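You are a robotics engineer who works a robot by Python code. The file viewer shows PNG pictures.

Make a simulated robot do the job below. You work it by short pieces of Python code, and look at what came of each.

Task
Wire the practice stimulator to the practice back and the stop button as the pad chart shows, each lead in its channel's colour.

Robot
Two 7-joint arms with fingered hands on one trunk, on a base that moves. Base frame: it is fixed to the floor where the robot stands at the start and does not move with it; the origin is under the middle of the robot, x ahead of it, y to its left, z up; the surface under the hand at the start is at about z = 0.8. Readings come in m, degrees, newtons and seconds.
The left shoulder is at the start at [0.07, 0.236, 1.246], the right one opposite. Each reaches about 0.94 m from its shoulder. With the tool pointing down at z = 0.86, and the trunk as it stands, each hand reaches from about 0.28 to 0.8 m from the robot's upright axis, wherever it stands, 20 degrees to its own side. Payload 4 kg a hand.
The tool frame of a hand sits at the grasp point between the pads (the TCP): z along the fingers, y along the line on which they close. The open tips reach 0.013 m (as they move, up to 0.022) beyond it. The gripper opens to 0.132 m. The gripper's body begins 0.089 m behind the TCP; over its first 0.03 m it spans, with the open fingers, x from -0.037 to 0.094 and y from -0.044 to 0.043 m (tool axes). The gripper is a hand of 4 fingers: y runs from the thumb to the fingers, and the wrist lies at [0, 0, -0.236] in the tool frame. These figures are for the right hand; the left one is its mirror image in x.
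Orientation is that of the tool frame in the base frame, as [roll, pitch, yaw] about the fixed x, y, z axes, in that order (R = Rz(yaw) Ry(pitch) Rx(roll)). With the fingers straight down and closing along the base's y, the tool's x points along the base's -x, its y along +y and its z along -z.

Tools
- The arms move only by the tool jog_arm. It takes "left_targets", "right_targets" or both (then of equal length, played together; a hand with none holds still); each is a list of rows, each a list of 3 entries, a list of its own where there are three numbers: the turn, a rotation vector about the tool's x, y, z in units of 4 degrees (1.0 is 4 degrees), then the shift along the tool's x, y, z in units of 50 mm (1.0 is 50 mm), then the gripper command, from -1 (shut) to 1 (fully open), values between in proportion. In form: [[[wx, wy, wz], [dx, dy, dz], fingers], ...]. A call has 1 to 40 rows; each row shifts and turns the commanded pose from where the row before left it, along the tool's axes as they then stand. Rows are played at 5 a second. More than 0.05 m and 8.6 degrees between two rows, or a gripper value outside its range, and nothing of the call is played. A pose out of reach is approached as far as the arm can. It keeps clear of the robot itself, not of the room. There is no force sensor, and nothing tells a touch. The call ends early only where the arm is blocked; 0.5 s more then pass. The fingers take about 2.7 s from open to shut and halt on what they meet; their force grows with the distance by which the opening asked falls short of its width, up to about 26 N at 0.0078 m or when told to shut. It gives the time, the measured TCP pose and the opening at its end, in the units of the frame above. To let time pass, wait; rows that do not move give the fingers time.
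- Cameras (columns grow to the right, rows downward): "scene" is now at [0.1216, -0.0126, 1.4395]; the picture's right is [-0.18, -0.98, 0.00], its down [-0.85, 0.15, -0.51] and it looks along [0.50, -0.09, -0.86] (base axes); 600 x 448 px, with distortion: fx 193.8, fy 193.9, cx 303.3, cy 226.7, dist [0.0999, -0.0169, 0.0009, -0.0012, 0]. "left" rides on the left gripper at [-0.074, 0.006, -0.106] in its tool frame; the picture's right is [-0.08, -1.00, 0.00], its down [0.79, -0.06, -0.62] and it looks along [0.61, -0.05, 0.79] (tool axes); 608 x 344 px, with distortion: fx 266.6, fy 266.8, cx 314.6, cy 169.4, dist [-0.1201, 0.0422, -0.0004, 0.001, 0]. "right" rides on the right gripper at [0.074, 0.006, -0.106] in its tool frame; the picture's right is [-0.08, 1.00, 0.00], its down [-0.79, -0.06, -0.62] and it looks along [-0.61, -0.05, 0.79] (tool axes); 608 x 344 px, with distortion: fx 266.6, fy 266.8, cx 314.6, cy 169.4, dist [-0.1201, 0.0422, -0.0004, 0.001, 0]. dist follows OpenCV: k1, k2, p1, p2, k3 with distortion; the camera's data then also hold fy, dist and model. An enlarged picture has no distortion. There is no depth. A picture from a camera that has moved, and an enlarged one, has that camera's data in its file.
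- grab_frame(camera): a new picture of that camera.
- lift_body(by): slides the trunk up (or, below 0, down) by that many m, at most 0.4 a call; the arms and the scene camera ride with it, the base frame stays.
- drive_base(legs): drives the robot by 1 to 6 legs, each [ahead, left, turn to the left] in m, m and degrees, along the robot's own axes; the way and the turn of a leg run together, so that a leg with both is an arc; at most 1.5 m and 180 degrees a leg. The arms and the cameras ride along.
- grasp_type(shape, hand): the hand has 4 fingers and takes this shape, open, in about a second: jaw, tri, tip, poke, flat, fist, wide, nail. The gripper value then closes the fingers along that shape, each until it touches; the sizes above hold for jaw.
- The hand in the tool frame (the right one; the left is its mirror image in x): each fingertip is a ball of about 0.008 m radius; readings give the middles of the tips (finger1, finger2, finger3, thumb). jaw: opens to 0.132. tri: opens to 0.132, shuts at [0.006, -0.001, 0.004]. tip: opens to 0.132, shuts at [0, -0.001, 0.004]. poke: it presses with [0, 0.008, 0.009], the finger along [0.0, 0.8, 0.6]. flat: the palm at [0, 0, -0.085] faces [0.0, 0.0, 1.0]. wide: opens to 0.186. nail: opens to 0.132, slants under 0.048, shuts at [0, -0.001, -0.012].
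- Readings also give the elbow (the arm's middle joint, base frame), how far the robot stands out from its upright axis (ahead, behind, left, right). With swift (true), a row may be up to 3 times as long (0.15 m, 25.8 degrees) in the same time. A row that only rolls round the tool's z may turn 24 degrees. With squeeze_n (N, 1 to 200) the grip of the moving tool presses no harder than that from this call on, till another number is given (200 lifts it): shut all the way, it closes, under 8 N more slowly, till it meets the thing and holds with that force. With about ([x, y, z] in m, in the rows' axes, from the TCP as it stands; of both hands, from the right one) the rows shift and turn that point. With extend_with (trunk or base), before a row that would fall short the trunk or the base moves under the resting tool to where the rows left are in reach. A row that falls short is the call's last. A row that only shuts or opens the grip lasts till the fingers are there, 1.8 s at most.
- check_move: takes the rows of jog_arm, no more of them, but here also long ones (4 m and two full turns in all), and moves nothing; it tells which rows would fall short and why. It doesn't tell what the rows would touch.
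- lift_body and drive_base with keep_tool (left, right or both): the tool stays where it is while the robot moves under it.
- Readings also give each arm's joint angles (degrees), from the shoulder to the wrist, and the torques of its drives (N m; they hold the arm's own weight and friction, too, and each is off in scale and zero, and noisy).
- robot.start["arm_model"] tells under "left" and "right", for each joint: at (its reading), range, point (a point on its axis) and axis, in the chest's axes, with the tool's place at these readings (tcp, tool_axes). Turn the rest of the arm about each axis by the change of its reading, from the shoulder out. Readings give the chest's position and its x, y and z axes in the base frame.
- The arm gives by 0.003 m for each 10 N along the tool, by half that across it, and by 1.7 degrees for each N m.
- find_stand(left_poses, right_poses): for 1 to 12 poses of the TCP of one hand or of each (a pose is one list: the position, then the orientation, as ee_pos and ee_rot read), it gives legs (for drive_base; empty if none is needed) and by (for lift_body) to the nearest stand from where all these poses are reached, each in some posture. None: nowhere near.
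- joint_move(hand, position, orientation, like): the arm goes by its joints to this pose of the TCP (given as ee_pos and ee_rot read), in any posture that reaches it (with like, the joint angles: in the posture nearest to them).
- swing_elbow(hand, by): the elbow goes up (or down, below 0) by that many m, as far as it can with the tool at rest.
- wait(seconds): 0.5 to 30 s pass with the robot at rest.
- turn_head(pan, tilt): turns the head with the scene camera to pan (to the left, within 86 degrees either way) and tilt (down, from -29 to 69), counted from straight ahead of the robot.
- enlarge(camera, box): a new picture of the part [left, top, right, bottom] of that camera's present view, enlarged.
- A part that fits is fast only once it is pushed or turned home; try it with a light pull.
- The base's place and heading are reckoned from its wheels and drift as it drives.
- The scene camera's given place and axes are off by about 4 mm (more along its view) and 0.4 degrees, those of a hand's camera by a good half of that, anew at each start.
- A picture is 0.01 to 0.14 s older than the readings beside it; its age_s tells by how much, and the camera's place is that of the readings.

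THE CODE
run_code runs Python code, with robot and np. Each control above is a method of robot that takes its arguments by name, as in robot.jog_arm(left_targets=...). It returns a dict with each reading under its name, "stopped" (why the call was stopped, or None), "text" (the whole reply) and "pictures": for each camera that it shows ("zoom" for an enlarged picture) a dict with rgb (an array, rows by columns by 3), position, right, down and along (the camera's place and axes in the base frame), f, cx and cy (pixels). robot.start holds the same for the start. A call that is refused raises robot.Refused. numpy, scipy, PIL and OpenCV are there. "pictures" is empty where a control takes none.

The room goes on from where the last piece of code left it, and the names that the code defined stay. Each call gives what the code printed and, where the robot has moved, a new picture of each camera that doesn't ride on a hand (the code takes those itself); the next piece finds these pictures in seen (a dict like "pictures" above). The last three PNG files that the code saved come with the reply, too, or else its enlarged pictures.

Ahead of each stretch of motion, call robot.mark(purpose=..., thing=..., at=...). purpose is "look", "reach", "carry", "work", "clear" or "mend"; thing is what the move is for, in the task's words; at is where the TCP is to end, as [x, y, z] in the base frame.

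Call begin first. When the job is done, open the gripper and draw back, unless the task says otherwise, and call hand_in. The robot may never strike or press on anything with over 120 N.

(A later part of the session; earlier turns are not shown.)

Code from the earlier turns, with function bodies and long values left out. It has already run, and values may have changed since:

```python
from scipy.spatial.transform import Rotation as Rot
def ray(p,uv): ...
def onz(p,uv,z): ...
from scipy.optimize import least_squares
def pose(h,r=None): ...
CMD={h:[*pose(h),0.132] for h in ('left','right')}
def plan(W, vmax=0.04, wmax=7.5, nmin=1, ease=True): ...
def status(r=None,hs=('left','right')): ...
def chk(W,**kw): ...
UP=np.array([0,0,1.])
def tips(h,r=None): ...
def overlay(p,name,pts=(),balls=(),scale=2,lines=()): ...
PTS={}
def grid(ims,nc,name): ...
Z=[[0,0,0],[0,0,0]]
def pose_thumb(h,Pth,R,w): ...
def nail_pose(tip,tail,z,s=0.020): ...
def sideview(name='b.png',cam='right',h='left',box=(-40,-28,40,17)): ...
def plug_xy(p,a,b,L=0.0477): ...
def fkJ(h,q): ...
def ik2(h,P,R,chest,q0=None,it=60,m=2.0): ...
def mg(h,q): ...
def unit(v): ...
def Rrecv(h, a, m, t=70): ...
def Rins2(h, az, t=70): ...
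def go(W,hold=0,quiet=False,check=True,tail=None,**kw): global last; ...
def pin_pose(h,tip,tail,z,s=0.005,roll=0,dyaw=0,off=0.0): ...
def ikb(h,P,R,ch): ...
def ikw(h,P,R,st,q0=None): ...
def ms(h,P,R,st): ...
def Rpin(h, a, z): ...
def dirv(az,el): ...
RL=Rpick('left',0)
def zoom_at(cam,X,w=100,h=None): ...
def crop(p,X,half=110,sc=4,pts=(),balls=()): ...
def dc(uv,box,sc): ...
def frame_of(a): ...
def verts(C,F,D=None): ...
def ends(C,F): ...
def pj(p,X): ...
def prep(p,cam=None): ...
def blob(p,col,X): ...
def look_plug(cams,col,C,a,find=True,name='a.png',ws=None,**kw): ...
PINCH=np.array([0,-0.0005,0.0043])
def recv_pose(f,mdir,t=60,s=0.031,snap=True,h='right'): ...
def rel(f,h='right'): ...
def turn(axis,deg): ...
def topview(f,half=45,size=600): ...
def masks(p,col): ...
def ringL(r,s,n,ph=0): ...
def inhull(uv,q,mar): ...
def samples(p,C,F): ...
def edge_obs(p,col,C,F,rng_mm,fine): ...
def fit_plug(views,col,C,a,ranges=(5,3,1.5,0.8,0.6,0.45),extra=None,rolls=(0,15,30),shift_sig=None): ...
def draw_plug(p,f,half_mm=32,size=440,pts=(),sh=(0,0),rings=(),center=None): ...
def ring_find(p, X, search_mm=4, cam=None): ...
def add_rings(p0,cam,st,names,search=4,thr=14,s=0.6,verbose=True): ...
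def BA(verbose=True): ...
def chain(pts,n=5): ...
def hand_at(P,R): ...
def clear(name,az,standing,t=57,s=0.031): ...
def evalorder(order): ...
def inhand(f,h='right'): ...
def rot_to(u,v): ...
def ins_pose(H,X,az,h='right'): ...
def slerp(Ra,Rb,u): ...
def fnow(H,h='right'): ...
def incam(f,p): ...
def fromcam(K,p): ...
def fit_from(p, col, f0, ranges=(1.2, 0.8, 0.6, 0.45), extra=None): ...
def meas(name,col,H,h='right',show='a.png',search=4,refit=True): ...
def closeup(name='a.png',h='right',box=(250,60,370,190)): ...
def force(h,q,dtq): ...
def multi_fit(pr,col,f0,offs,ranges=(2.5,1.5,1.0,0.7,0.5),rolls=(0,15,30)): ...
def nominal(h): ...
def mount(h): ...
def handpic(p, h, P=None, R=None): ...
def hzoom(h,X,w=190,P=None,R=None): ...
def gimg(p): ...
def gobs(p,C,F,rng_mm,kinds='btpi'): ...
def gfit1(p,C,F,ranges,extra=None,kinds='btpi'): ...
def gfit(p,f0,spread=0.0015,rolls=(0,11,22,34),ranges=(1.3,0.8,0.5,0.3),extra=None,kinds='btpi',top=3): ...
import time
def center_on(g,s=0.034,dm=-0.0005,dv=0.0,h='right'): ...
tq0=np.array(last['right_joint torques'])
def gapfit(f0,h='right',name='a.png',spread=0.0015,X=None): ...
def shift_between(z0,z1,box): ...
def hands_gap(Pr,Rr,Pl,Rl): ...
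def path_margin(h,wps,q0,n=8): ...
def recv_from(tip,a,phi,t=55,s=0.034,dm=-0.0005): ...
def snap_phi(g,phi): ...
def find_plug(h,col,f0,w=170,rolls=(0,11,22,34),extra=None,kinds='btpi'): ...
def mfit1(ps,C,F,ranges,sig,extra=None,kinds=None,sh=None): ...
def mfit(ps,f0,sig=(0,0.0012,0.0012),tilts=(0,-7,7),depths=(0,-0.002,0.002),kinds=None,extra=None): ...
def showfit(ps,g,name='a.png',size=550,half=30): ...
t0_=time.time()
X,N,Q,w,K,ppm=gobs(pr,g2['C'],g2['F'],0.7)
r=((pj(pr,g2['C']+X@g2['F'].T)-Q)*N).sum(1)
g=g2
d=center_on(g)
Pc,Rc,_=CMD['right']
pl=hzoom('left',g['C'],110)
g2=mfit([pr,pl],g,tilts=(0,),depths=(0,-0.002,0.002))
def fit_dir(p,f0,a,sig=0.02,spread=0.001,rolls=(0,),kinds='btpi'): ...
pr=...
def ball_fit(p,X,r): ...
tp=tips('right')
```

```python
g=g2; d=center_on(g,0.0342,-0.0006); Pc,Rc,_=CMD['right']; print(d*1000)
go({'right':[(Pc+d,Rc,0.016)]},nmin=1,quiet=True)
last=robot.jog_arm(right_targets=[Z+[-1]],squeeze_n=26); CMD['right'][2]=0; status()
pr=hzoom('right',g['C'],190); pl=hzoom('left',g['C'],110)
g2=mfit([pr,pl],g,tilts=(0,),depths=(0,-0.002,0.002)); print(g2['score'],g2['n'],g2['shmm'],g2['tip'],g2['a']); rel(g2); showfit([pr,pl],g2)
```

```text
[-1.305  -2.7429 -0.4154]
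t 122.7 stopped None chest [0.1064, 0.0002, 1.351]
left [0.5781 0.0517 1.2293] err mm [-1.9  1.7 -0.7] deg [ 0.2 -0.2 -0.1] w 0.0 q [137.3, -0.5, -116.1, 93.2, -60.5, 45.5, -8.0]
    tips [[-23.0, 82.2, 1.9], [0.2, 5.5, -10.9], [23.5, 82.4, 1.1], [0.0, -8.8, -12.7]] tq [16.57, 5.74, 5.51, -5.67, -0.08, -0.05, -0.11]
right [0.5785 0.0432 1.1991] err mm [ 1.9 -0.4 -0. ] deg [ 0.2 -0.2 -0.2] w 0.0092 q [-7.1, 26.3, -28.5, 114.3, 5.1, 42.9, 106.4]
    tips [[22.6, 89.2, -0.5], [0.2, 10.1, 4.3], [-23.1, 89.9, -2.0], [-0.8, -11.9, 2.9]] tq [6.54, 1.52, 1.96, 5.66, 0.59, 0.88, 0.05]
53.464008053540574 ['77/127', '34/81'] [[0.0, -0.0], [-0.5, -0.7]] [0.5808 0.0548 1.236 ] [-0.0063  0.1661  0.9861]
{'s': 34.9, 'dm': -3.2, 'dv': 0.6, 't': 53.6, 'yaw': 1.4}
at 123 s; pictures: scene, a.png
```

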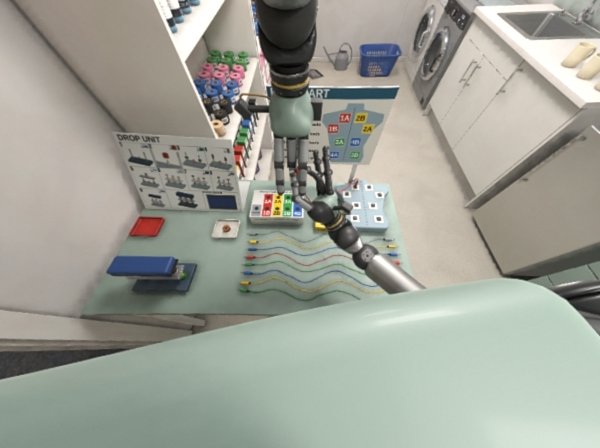

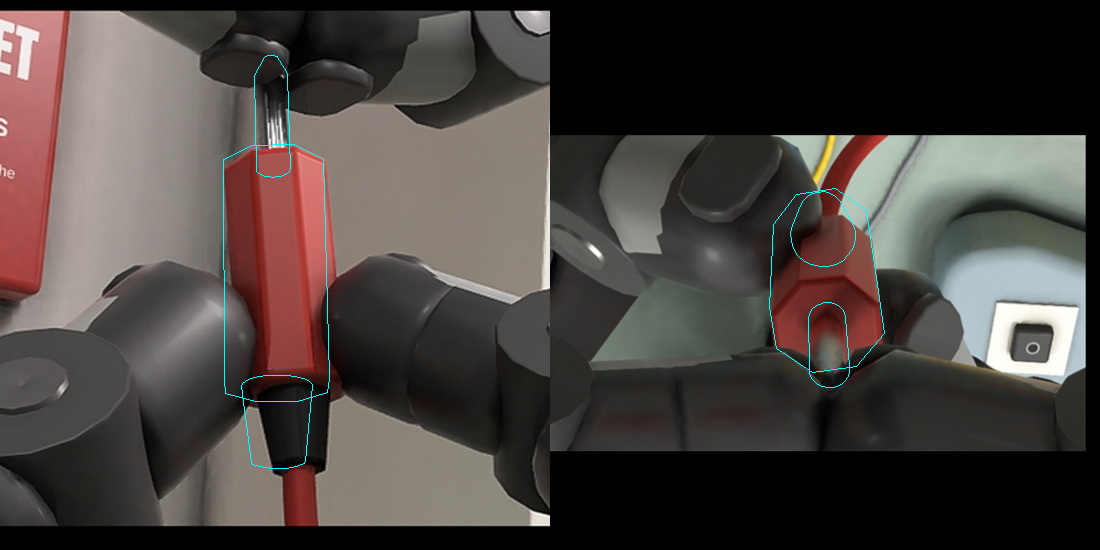

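```python
Pl,Rl,_=CMD['left']; Pl2=Pl+np.array([-0.008,0.012,0.022])
robot.mark(purpose='clear',thing='red lead, handed to the right hand',at=Pl2.tolist())
go({'left':[(Pl,Rl,0.012),(Pl+UP*0.001,Rl,0.012),(Pl2,Rl,0.012)]},vmax=0.02,ease=False,quiet=True)
def fit_inhand(col,f0,h='right',w=190,yaws=(0,-4,4),pitches=(0,),spread=0.001,name='a.png'):
    P,R=pose(h); p=hzoom(h,f0['C'],w); G=P+R@PINCH; out=[]
    a=f0['a']; v=R[:,1]; m=unit(np.cross(a,v))
    for y in yaws:
        for pt in pitches:
            Q=turn(m,y)@turn(v,pt); f1=dict(C=f0['C'],F=Q@f0['F'],a=Q@a); aa=Q@a
            out.append(gfit(p,f1,spread=spread,rolls=(0,),extra=lambda C,F:np.cross(F[:,2],aa)/0.08))
    g=max(out,key=lambda g:g['score']); print(round(g['score']),g['n'],end=' '); rel(g,h)
    if name: draw_plug(p,g,size=700,half_mm=28).save(name)
    return g,p
g,pr=fit_inhand('red',g2); status()
```

```text
94 b73/79 t36/36 p30/36 i26/40  {'s': 33.1, 'dm': -0.1, 'dv': -0.9, 't': 56.9, 'yaw': -2.5}
t 124.7 stopped None chest [0.1061, 0.0, 1.3507]
left [0.5722 0.064  1.2521] err mm [0.2 2.  0.1] deg [ 0.1 -0.2 -0.1] w 0.0121 q [140.6, 1.4, -116.7, 94.5, -60.4, 48.2, -8.9]
    tips [[-22.7, 101.8, -11.9], [0.0, 13.9, -11.0], [22.7, 101.7, -11.2], [-0.6, -16.1, -13.3]] tq [15.44, 4.36, 4.89, -6.16, -0.25, 0.13, -0.17]
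right [0.5779 0.0445 1.2001] err mm [1.3 0.9 1. ] deg [ 0.2 -0.2 -0.2] w 0.0091 q [-7.1, 26.3, -28.5, 114.0, 5.1, 43.1, 106.4]
    tips [[22.6, 89.2, -0.5], [0.2, 10.1, 4.3], [-22.4, 77.9, 4.1], [-0.8, -11.9, 2.9]] tq [7.75, 1.05, 1.72, 6.07, 0.74, 0.9, 0.18]
at 125 s; pictures: scene, a.png
```

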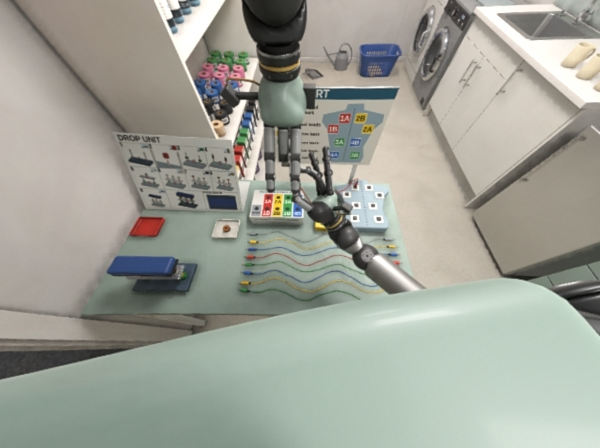

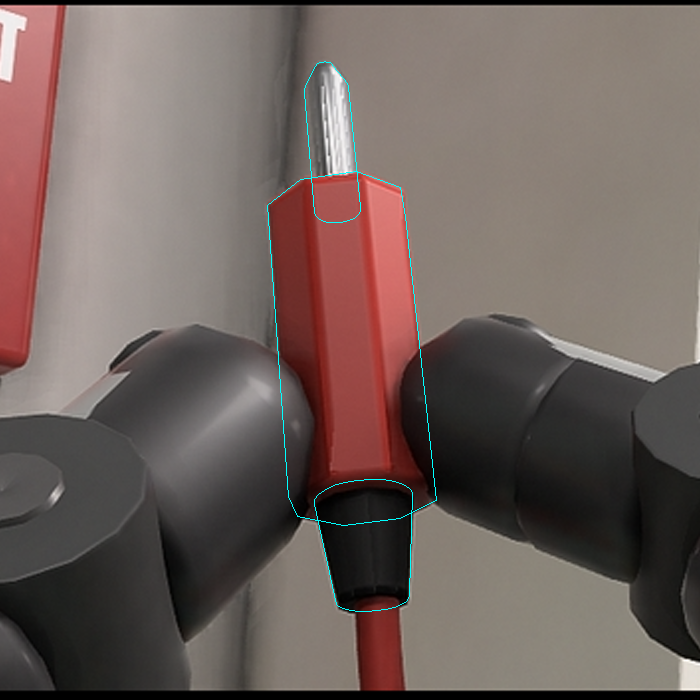

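```python
H=inhand(g)
PJ,RJ=ins_pose(H,PTS['J1A']+UP*0.010,50)
Pc,Rc,_=CMD['right']; Rm=Rrecv('right',dirv(140,0),dirv(50,0),56)
def path_clear(W,h='right',**kw):
    rows,PS=plan(W,**kw); pp,rr=PS[h]; xs=[];zs=[];gap=[]
    for k,(P,R) in enumerate(zip(pp,rr)):
        X,r=hand_at(P,R); mk=(X[:,2]+r>0.9)&(X[:,1]<0.19+r)&(X[:,1]>-0.27-r); xs.append((X[mk,0]+r[mk]).max() if mk.any() else 0); zs.append((X[:,2]-r).min())
        Pl,Rl=(PS['left'][0][k],PS['left'][1][k]) if 'left' in PS else CMD['left'][:2]; gap.append(hands_gap(P,R,Pl,Rl)[0])
    print('max x',round(max(xs),3),'min z',round(min(zs),3),'hands gap',min(gap),'rows',len(pp))
ps=prep(zoom_at('scene',np.array([0.42,0.24,0.805]),100)); overlay(ps,'a.png')
Ph=np.array([0.386,0.255,0.85])
W={'right':[(Pc+[0.045,-0.02,-0.03],slerp(Rc,Rm,0.3),0),(np.array([0.75,0.07,1.11]),Rm,0),(np.array([0.84,0.175,1.03]),RJ,0),(np.array([0.835,0.19,0.945]),RJ,0),(PJ,RJ,0)],
   'left':[(np.array([0.54,0.12,1.25]),RL,0.01),(np.array([0.46,0.22,1.14]),RL,0.01),(np.array([0.41,0.25,0.97]),RL,0.01),(np.array([0.392,0.255,0.89]),RL,0.01),(Ph,RL,0.01)]}
path_clear(W); chk(W); print(PJ)
```

```text
max x 0.895 min z 0.889 hands gap 53 rows 33
33 rows: every row is in reach
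left fingertips at the last pose, as now bent (base frame): [[0.282, 0.28, 0.862], [0.37, 0.257, 0.861], [0.282, 0.234, 0.861], [0.4, 0.257, 0.863]]
right fingertips at the last pose, as now bent (base frame): [[0.705, 0.25, 0.898], [0.772, 0.204, 0.903], [0.744, 0.267, 0.918], [0.786, 0.186, 0.903]]
[0.776  0.194  0.9051]
at 125 s; pictures: scene, a.png
```

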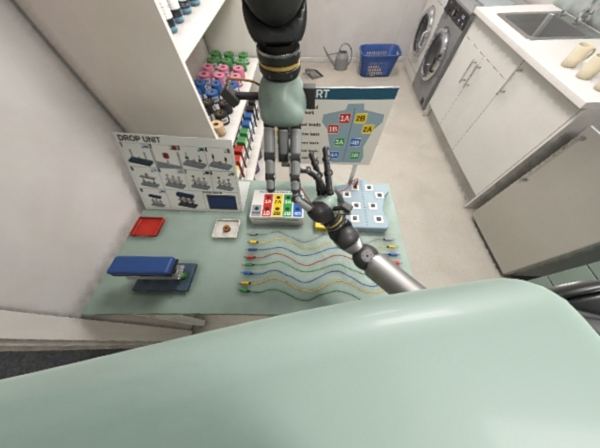

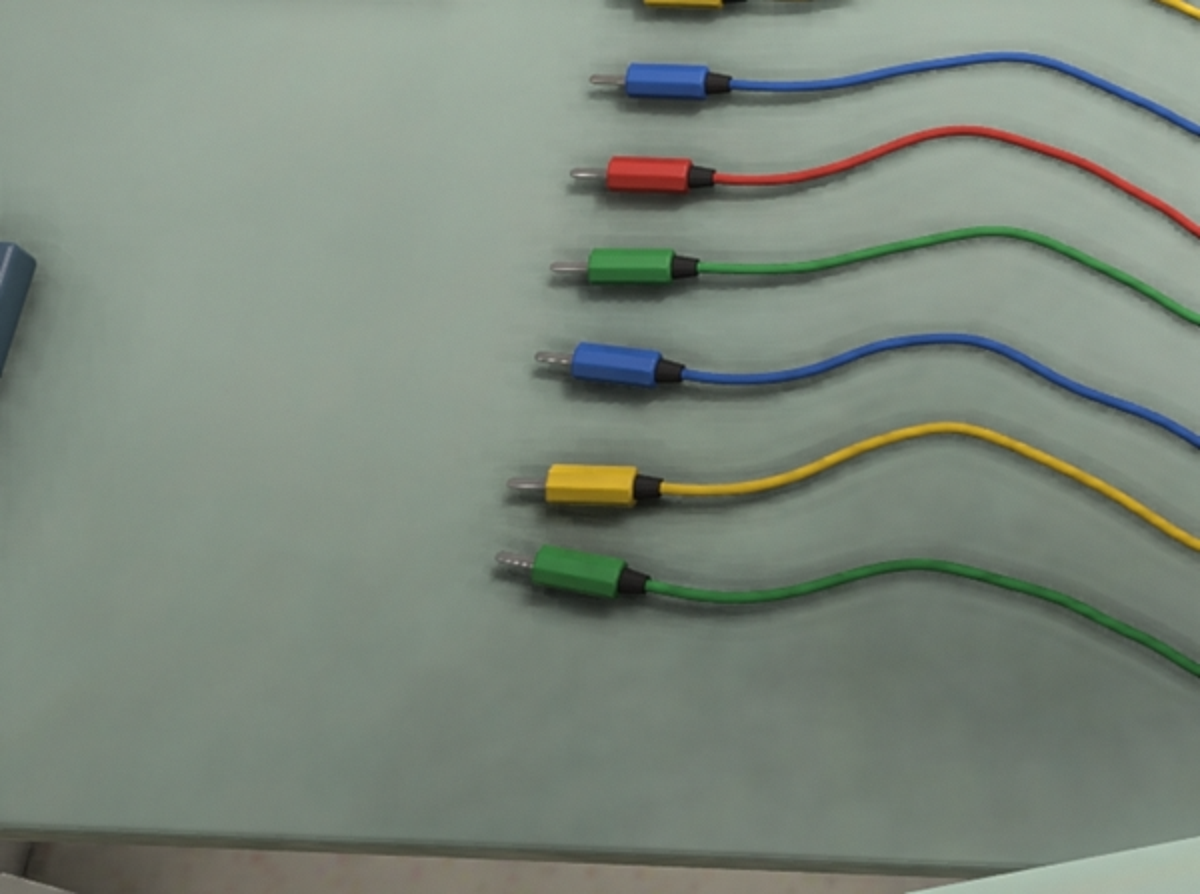

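```python
tipG,tailG=plug_xy(ps,(496,558),(648,584)); tipY,tailY=plug_xy(ps,(508,485),(662,487)); print(tipG,tailG,tipY,tailY)
P,R=pose('left'); p=hzoom('right',P+R@np.array([0,-0.01,-0.01]),170)
L=[P+np.array([[0,y,z] for y in np.arange(-0.05,0.051,0.01)])@R.T for z in (-0.002,-0.0094,-0.013)]+[P+np.array([[0,y,z] for z in (0.003,-0.013)])@R.T for y in np.arange(-0.05,0.051,0.01)]
overlay(p,'a.png',lines=L); print(R.T@(p['position']-P))
```

```text
[0.3875 0.2643 0.8055] [0.382  0.2169 0.8055] [0.4095 0.2654 0.8055] [0.411  0.2177 0.8055]
[0.1251 0.0596 0.0763]
at 125 s; pictures: a.png
```

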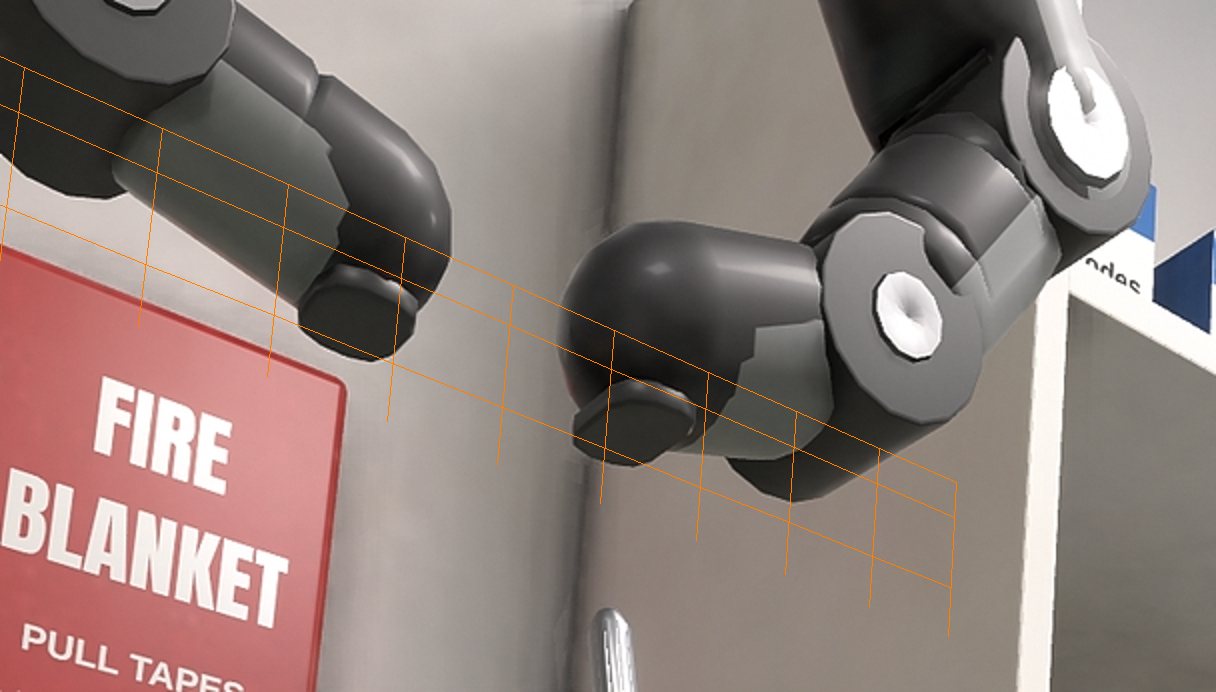

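```python
W['left'][-1]=(np.array([0.3865,0.259,0.835]),RL,0.008)
robot.mark(purpose='carry',thing='red lead, plug for jack 1A',at=PJ.tolist())
go(W)
def meas(name,H,h='right',show='a.png',search=4,yaws=(0,)):
    f=fnow(H,h); X=PTS[name]; P,R=pose(h)
    p=hzoom(h,(X+f['tail'])/2,210)
    a=f['a']; g=gfit(p,f,spread=0.0007,rolls=(0,),extra=lambda C,F:np.cross(F[:,2],a)/0.05)
    uv,sc=ring_find(p,X,search); Xr=onz(p,uv,X[2]); d=Xr-g['tip']
    print('ring',Xr,'score',round(sc),'vs prior',((Xr-X)*1000).round(1),'tip->ring mm',(d*1000).round(1),'tilt',np.degrees(np.arccos(-g['a'][2])).round(1),'| fit',round(g['score']),g['n'],'tip moved',(R.T@(g['tip']-f['tip'])*1000).round(1)); rel(g,h)
    if show: draw_plug(p,g,half_mm=30,size=800,rings=[Xr],pts=[np.r_[g['tip'][:2],X[2]]],center=(X+g['tail'])/2).save(show)
    return Xr,d,g,p
Xr,d,g,pr=meas('J1A',H)
overlay(robot.grab_frame(camera='right')['pictures']['right'],'b.png'); overlay(zoom_at('scene',np.array([0.78,0,0.85]),200),'c.png')
```

```text
t 132.5 stopped None chest [0.1065, 0.0026, 1.3523]
right [0.7772 0.1952 0.9086] err mm [1.2 1.2 3.5] deg [ 0.2 -0.2 -0.1] w 0.0082 q [87.8, 6.5, -123.8, 69.7, -29.7, -10.7, 39.6]
    tips [[22.7, 86.5, -0.5], [-0.1, 10.9, 5.1], [-22.8, 76.7, 3.5], [0.1, -12.8, 3.7]] tq [23.23, -1.18, 5.14, -2.01, 1.17, -0.18, 0.19]
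left [0.3854 0.2601 0.835 ] err mm [-1.1  1.1  0. ] deg [ 0.1 -0.1 -0.1] w 0.0092 q [81.6, 39.6, -125.1, 122.6, -57.5, -26.5, -25.4]
    tips [[-22.7, 101.8, -11.9], [-0.4, 12.0, -11.1], [23.0, 101.5, -10.1], [0.4, -12.5, -13.1]] tq [13.92, -0.28, 6.08, 3.75, -0.27, -0.12, -0.1]
ring [0.7805 0.1989 0.8584] score 89 vs prior [3.  2.9 0. ] tip->ring mm [  0.2   0.8 -12.1] tilt 0.8 | fit 97 b66/78 t33/36 p29/51 i15/32  tip moved [-0.6 -0.4  2.1]
{'s': 34.5, 'dm': -2.2, 'dv': -0.2, 't': 56.1, 'yaw': -1.9}
at 133 s; pictures: scene, a.png, b.png, c.png
```

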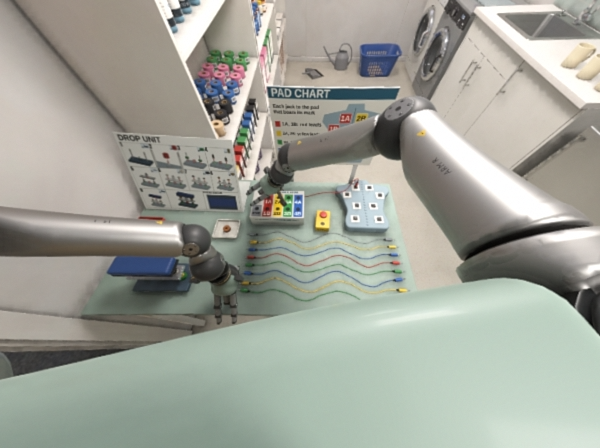

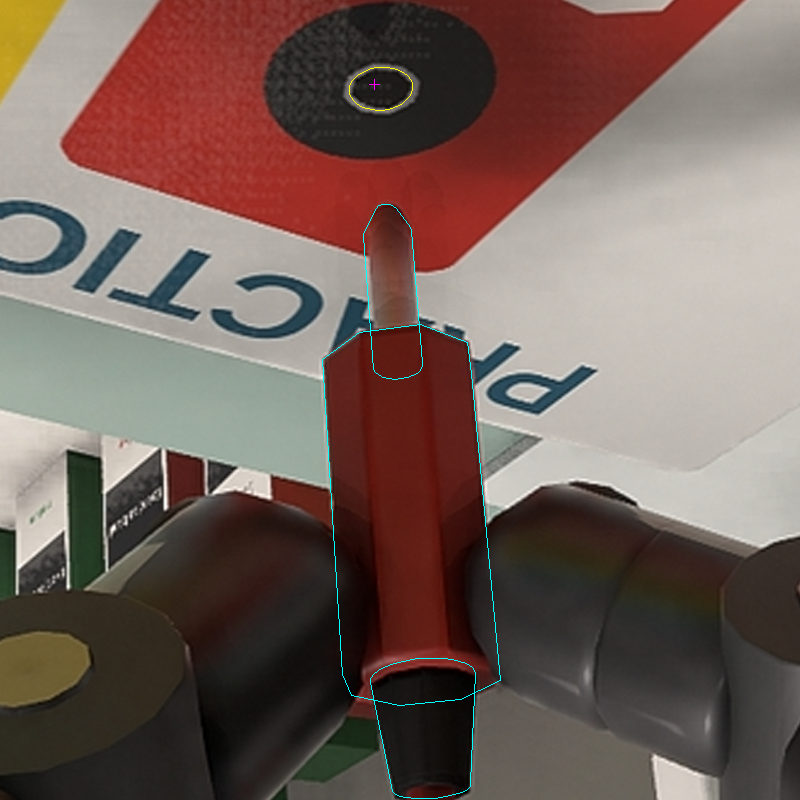

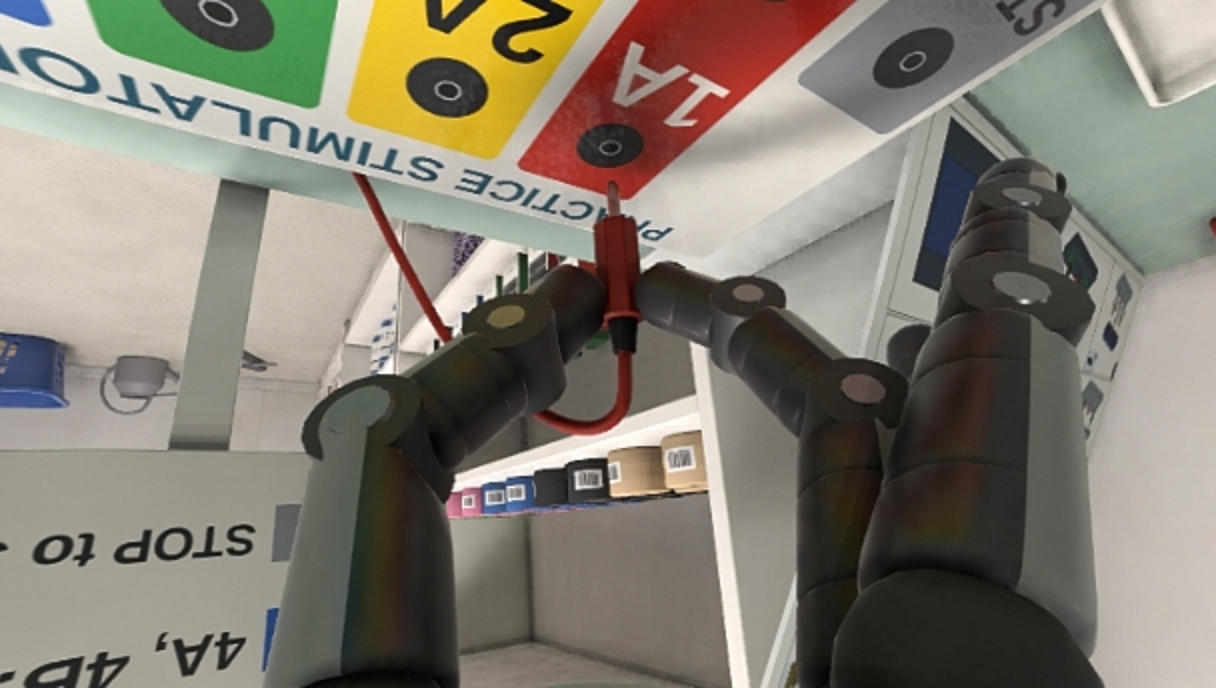

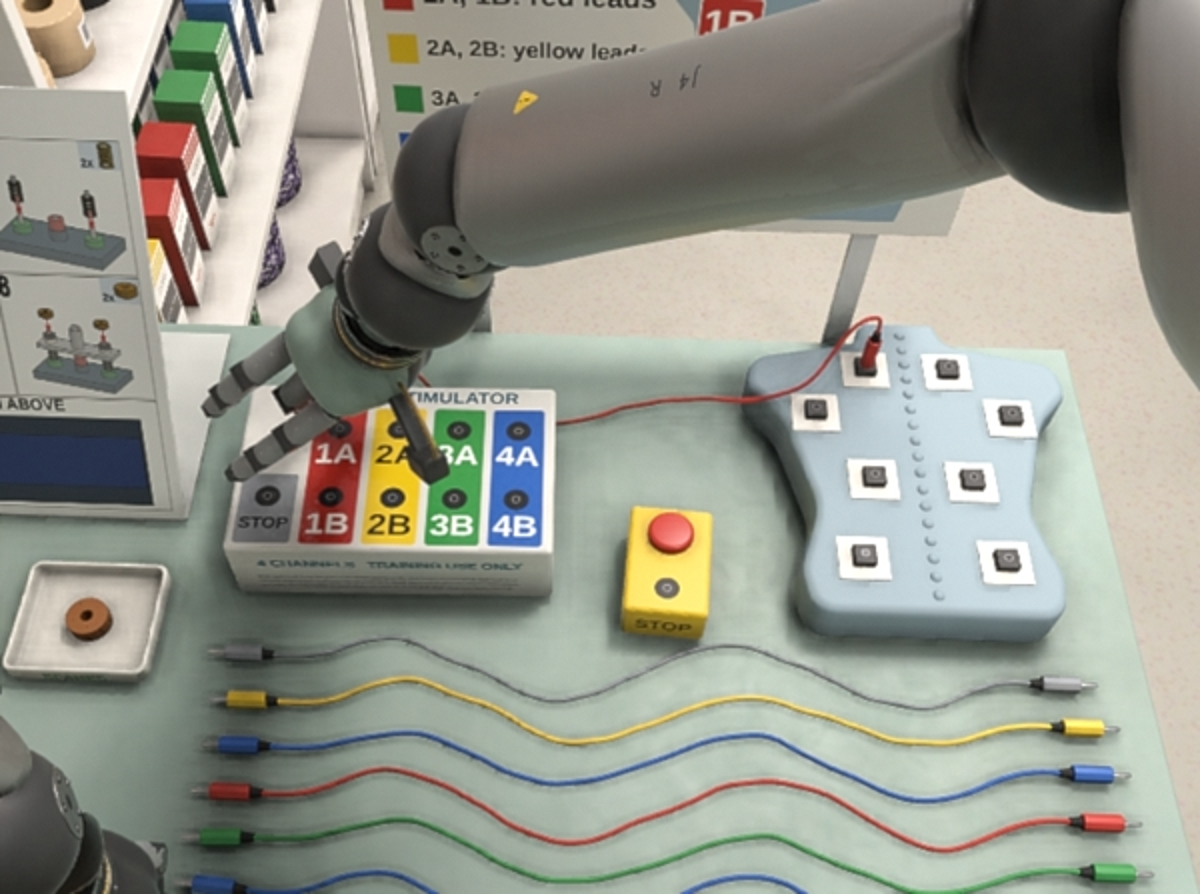

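```python
def rings_pnp(names,h='right',search=6,zsig=0.002,name='b.png',thr=30):
    P,R=pose(h); obs=[]; ims=[]
    for n in names:
        p=hzoom(h,PTS[n],102); uv,sc=ring_find(p,PTS[n],search); Xr=onz(p,uv,PTS[n][2])
        ims.append(draw_plug(p,None,half_mm=12,size=240,rings=[Xr],center=Xr)); print(n,round(sc),((Xr-PTS[n])*1000).round(1),end='; ')
        if sc>thr: obs.append((n,p,uv))
    def res(x): return np.r_[np.concatenate([np.cross(ray(p,uv)[1],PTS[n]+x[:3]+np.cross(UP*x[3],PTS[n]-PTS[names[0]])-p['position'])/(0.0001 if n==names[0] else (0.0001 if n[0]=='J' else 0.0003)) for n,p,uv in obs]),x[2]/zsig,x[3]/0.005]
    s=least_squares(res,np.zeros(4),x_scale=0.001); sd=np.sqrt(np.diag(np.linalg.inv(s.jac.T@s.jac)))
    print('\n offset mm',(s.x[:3]*1000).round(1),'+-',(sd[:3]*1000).round(1),'yaw',np.degrees(s.x[3]).round(2),'rms',np.sqrt(np.mean(s.fun**2)).round(2))
    if name: grid(ims,len(ims),name)
    return PTS[names[0]]+s.x[:3]
Xj=rings_pnp(['J1A','J2A','J3A','JSTOP']); print(Xj,(Xj-g['tip'])*1000)
z=hzoom('right',Xj,102); im=(np.clip(z['rgb']/255.*2.2,0,1)**0.7*255).astype(np.uint8); z2=dict(z,rgb=im)
refl=g['tip'].copy(); refl[2]=2*Xj[2]-refl[2]
overlay(z2,'a.png',pts=[g['tip'],refl,np.r_[g['tip'][:2],Xj[2]]])
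```

```text
J1A 89 [3.1 3.  0. ]; J2A 90 [3. 1. 0.]; J3A 85 [ 3.1 -1.   0. ]; JSTOP 90 [0.4 4.9 0. ]; 
 offset mm [-1.  -0.2  4.1] +- [0.1 0.1 0.1] yaw -0.06 rms 0.59
[0.7766 0.1958 0.8626] [-3.783  -2.3323 -7.9308]
at 133 s; pictures: b.png, a.png
```

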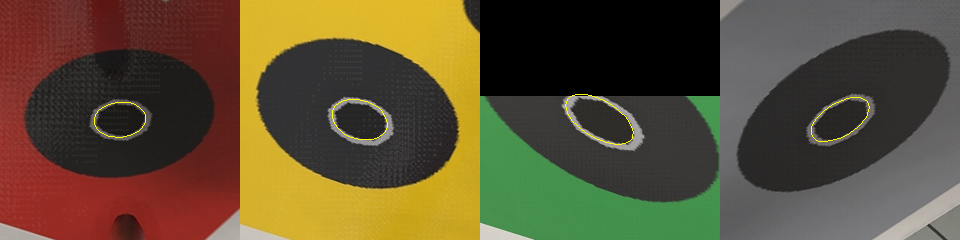

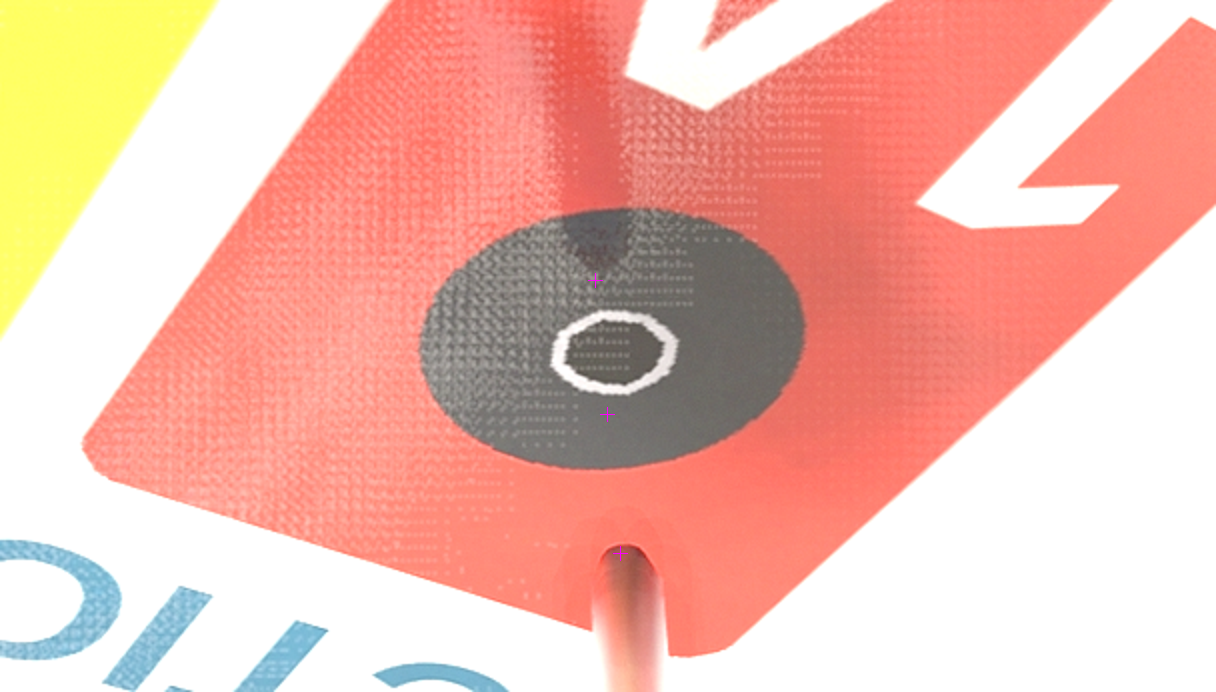

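```python
H=inhand(g); Pc,Rc,_=CMD['right']; tgt=Pc+(Xj-g['tip'])+UP*0.0025
robot.mark(purpose='carry',thing='red lead, plug for jack 1A',at=tgt.tolist())
go({'right':[(tgt,Rc,0)]},nmin=2)
def aim(names,H,h='right',show='a.png',zsig=0.003,refit=False):
    Xj=rings_pnp(names,h,zsig=zsig); f=fnow(H,h); p=hzoom(h,Xj+UP*0.006,102)
    if refit:
        p2=hzoom(h,(Xj+f['tail'])/2,210); a=f['a']; f=gfit(p2,f,spread=0.0007,rolls=(0,),extra=lambda C,F:np.cross(F[:,2],a)/0.05); print(round(f['score']),f['n'],end=' '); rel(f,h)
    d=Xj-f['tip']; print('tip->ring mm',(d*1000).round(1),'tilt',np.degrees(np.arccos(-f['a'][2])).round(1))
    refl=f['tip'].copy(); refl[2]=2*Xj[2]-refl[2]
    q=dict(p,rgb=(np.clip(p['rgb']/255.*1.8,0,1)**0.7*255).astype(np.uint8))
    if show: draw_plug(q,f,half_mm=14,size=700,rings=[Xj],pts=[refl,np.r_[f['tip'][:2],Xj[2]]],center=Xj+UP*0.005).save(show)
    return Xj,d,f
Xj,d,f=aim(['J1A','J2A','JSTOP'],H)
```

```text
t 133.2 stopped None chest [0.1065, 0.0027, 1.3523]
right [0.7743 0.1917 0.9006] err mm [2.1 0.  0.9] deg [ 0.2 -0.2 -0.1] w 0.0082 q [87.2, 6.8, -124.0, 70.1, -29.3, -11.4, 39.4]
    tips [[23.9, 87.3, -0.3], [-0.1, 10.9, 5.1], [-22.8, 76.7, 3.5], [0.1, -12.8, 3.7]] tq [23.2, -0.98, 5.18, -1.32, 1.26, -0.41, 0.18]
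J1A 69 [2. 1. 0.]; J2A 90 [ 1.9 -0.3  0. ]; JSTOP 90 [0.2 2.5 0. ]; 
 offset mm [-0.9 -1.2  2.6] +- [0.1 0.1 0.1] yaw -0.12 rms 0.3
tip->ring mm [-0.8  0.2 -1.5] tilt 0.8
at 133 s; pictures: scene, b.png, a.png
```

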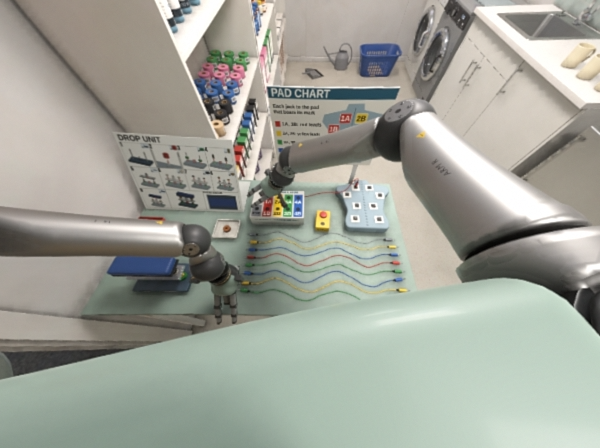

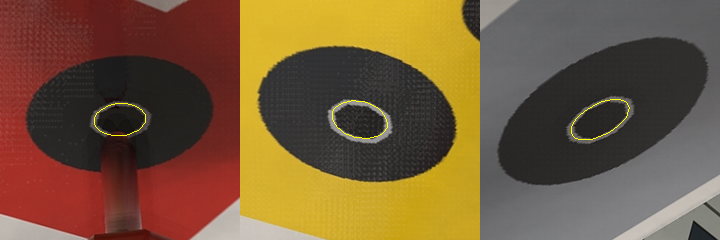

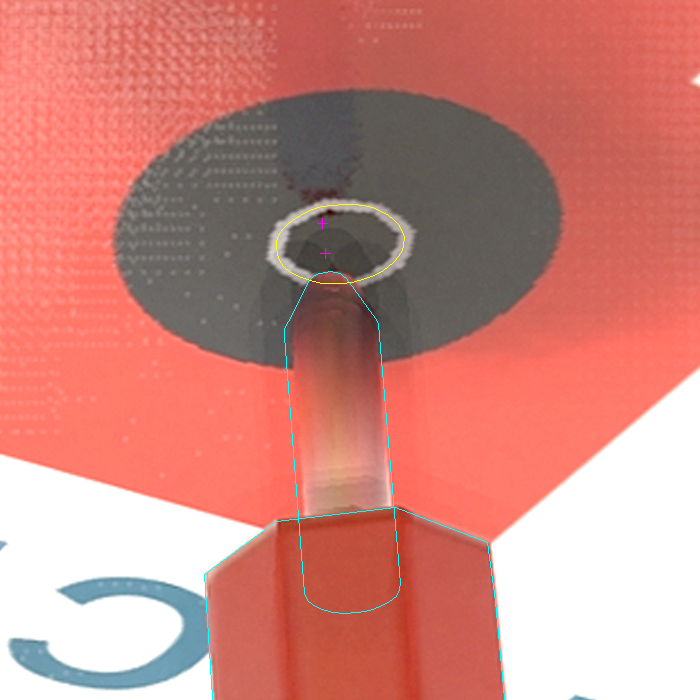

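```python
def push(name,what,d,H,over=0.011,h='right'):
    global tq0,PUSH
    Pc,Rc,_=CMD[h]; m=-unit(np.r_[Rc[:2,0],0]); tq0=np.array(last[h+'_joint torques']); P0=Pc+d
    w=[(P0+UP*0.0005,Rc,0),(P0-UP*0.005,Rc,0),(P0-UP*(0.014+over)-m*0.0025,Rc,0)]
    robot.mark(purpose='work',thing=what,at=(P0-UP*0.014).tolist())
    go({h:w},vmax=0.004,ease=False,quiet=True); PUSH=(P0,Rc,m); return pushed(name,H,h)
def pushed(name,H,h='right'):
    P,R=pose(h); print('t',last['t'],'err',((P-CMD[h][0])*1000).round(1),'force',force(h,last[h+'_joint angles'],np.array(last[h+'_joint torques'])-tq0),'w',last[h+'_grip_width'])
    f=fnow(H,h); f['C']=f['C']-f['a']*0.001; a=f['a']
    p=hzoom(h,f['C'],190); g=gfit(p,f,spread=0.001,rolls=(0,),extra=lambda C,F:np.cross(F[:,2],a)/0.05,kinds='bti'); print(round(g['score']),g['n'],g['a'].round(3),end=' '); rel(g,h)
    draw_plug(p,g,half_mm=27,size=700,rings=[g['tip']-g['a']*0.014]).save('a.png'); return g
def depth(names,g,h='right'):
    # how deep the pin is, from the free neighbouring rings
    Xn=rings_pnp(names[1:],h,name='b.png',zsig=0.004); Xj=PTS[names[0]]+Xn-PTS[names[1]]; b=g['tip']-g['a']*0.014
    print('body face above the jack top, mm',((b-Xj)*1000).round(1)); return b-Xj
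g=push('J1A','red plug into jack 1A',d,H)
depth(['J1A','J2A','JSTOP'],g)
```

```text
t 135.1 err [3.8 1.4 9.8] force [ -2.9   0.2 -14.3] w 0.0095
70 b60/74 t37/37 p0/0 i25/29  [-0.021 -0.034 -0.999] {'s': 32.3, 'dm': -2.4, 'dv': -0.4, 't': 53.7, 'yaw': -3.1}
J2A 90 [ 3.7 -0.4  0. ]; JSTOP 88 [1.  3.8 0. ]; 
 offset mm [-0.8 -1.7  3.1] +- [0.2 0.1 0.1] yaw -0.12 rms 0.32
body face above the jack top, mm [-0.2 -0.1 -0.5]
at 135 s; pictures: scene, a.png, b.png
```

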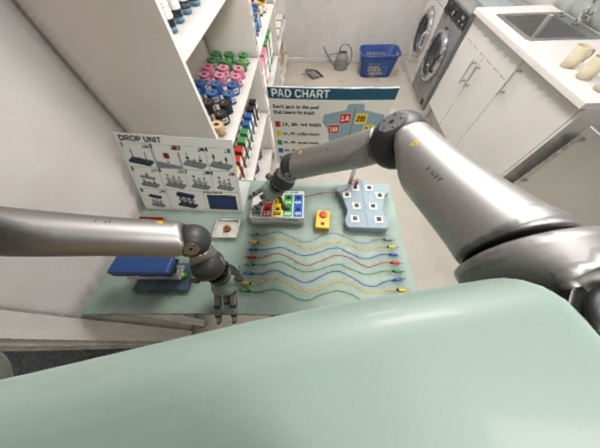

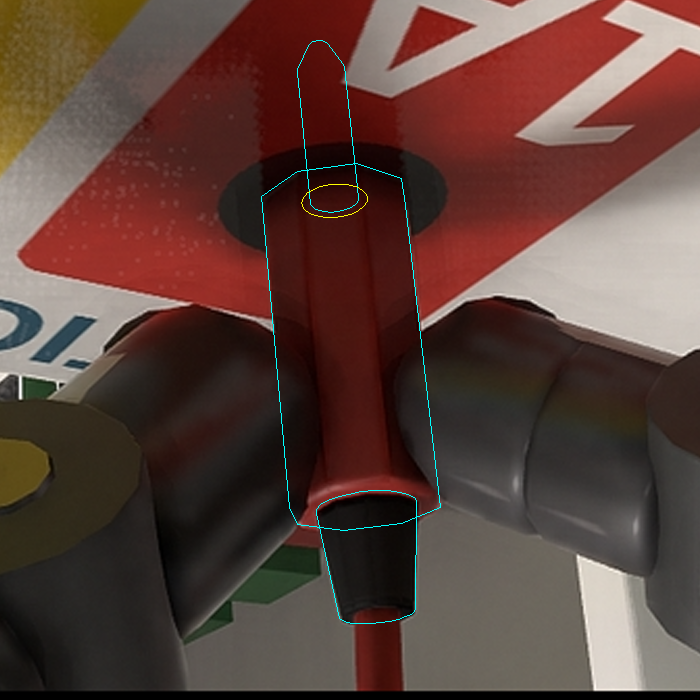

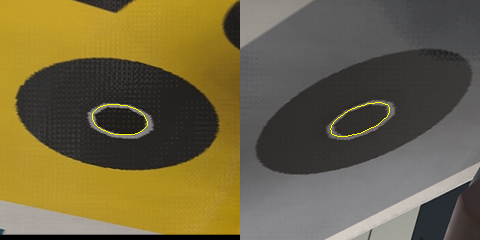

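```python
def pull(names,what,H,h='right',dep=True):
    P0,Rc,m=PUSH; w=P0-UP*0.0105
    robot.mark(purpose='work',thing='light pull on the '+what,at=w.tolist())
    go({h:[(w,Rc,0)]},vmax=0.006,ease=False,quiet=True); g=pushed(names[0],H,h)
    if dep: depth(names,g,h)
    return g
g=pull(['J1A','J2A','JSTOP'],'red plug in jack 1A',H)
def table_plug(tip,tail,name='c.png'):
    a=unit(tip-tail); f0=dict(C=tip-a*0.02675,a=a); F=np.stack([UP,np.cross(a,UP),a],1); f0['F']=F
    p=hzoom('left',tip-a*0.016,190)
    g=gfit(p,f0,spread=0.002,rolls=(0,),ranges=(2.0,1.2,0.8,0.5,0.3),extra=lambda C,F:np.r_[F[2,2]/0.02,(C[2]-0.8052)/0.0015])
    print('table plug',round(g['score']),g['n'],'tip',g['tip'],'a',g['a'].round(3))
    draw_plug(p,g,size=700,half_mm=35,center=g['tip']-a*0.01).save(name); return g
gG=table_plug(tipG,tailG)
```

```text
t 136.1 err [ 2.5 -0.2 -3.5] force [0.8 0.5 6. ] w 0.0082
74 b68/83 t36/36 p0/0 i22/32  [-0.008 -0.013 -1.   ] {'s': 34.8, 'dm': -3.1, 'dv': -0.1, 't': 55.9, 'yaw': -2.7}
J2A 90 [ 2.  -1.1  0. ]; JSTOP 90 [0.8 1.3 0. ]; 
 offset mm [-0.3 -1.8  1.8] +- [0.2 0.1 0.1] yaw -0.15 rms 0.26
body face above the jack top, mm [ 0.8  0.5 -0.5]
table plug 77 b75/76 t17/21 p35/46 i19/30  tip [0.3882 0.2629 0.8051] a [ 0.137  0.991 -0.004]
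at 136 s; pictures: scene, a.png, b.png, c.png
```

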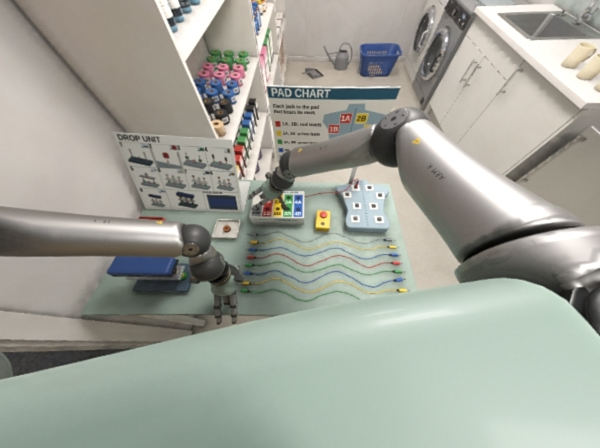

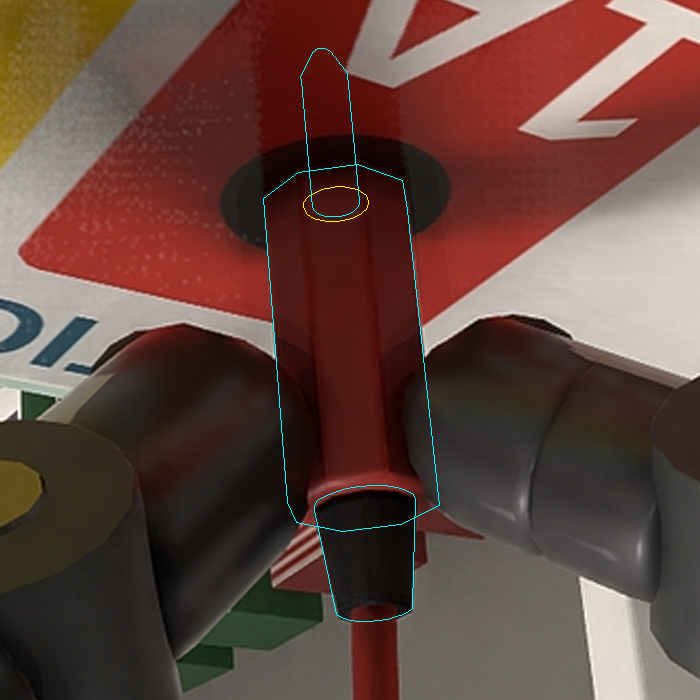

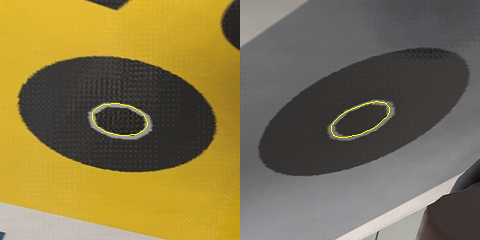

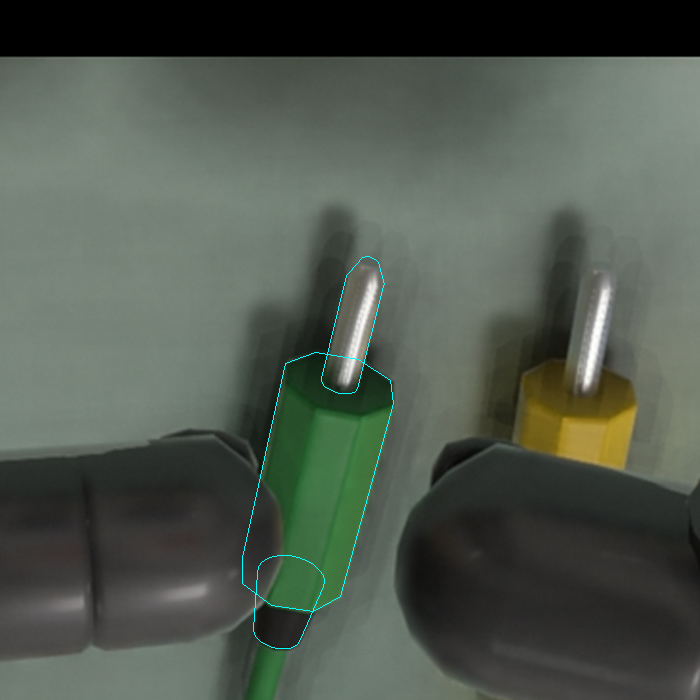

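```python
def pick_cmd(g,dyaw=0,roll=0,s=0.0052,z=0.7975):
    P,R=pin_pose('left',g['tip'].copy(),g['tail'].copy(),z,s=s,roll=roll,dyaw=dyaw,off=0.0003)
    e=CMD['left'][0]-pose('left')[0]; P[:2]+=e[:2]; return P,R
def release_wps(extra,h='right'):
    P0,Rc,m=PUSH; P=P0-UP*0.0135
    return [(P,Rc,0.024),(P-Rc[:,2]*0.003,Rc,0.024),(P-Rc[:,2]*0.065-m*0.008,Rc,0.024)]+extra
Pk,Rk=pick_cmd(gG,dyaw=7); print(Pk)
RW=Rins2('right',30,55); PW=np.array([0.665,-0.05,0.97])
Pl,Rl,wl=CMD['left']
robot.mark(purpose='clear',thing='red plug in jack 1A',at=PW.tolist())
W={'right':release_wps([(PW,RW,0.024)]),'left':[(Pl,Rl,wl),(Pl,Rl,wl),(np.r_[Pk[:2],0.822],Rk,wl),(Pk,Rk,wl)]}
go(W,vmax=0.03)
def left_look(name='a.png',w=150):
    P,R=pose('left'); z=hzoom('left',P+R@np.array([0.002,0,-0.005]),w); overlay(z,name); return z
left_look(); overlay(zoom_at('scene',np.array([0.78,0.1,0.85]),130),'c.png')
```

```text
[0.3892 0.2568 0.7975]
t 140.0 stopped None chest [0.1061, 0.0005, 1.3481]
right [ 0.6667 -0.0487  0.9709] err mm [1.7 1.3 0.9] deg [ 0.3 -0.  -0.4] w 0.0247 q [97.2, 57.9, -123.9, 117.3, -27.6, -12.4, 2.3]
    tips [[22.7, 101.8, -11.8], [0.0, 19.0, 4.6], [-23.0, 102.1, -12.1], [0.2, -20.8, 3.0]] tq [15.43, -2.82, 6.15, -0.14, 1.39, 0.13, 0.2]
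left [0.3875 0.2582 0.8004] err mm [-1.7  1.4  2.9] deg [0.  0.  0.4] w 0.0088 q [77.6, 38.2, -125.8, 117.3, -53.5, -27.7, -30.1]
    tips [[-22.7, 101.8, -11.9], [-0.4, 12.0, -11.1], [23.0, 101.5, -10.1], [0.5, -14.4, -10.6]] tq [13.97, -0.97, 5.37, 3.25, 0.02, 0.04, -0.15]
at 140 s; pictures: scene, a.png, c.png
```

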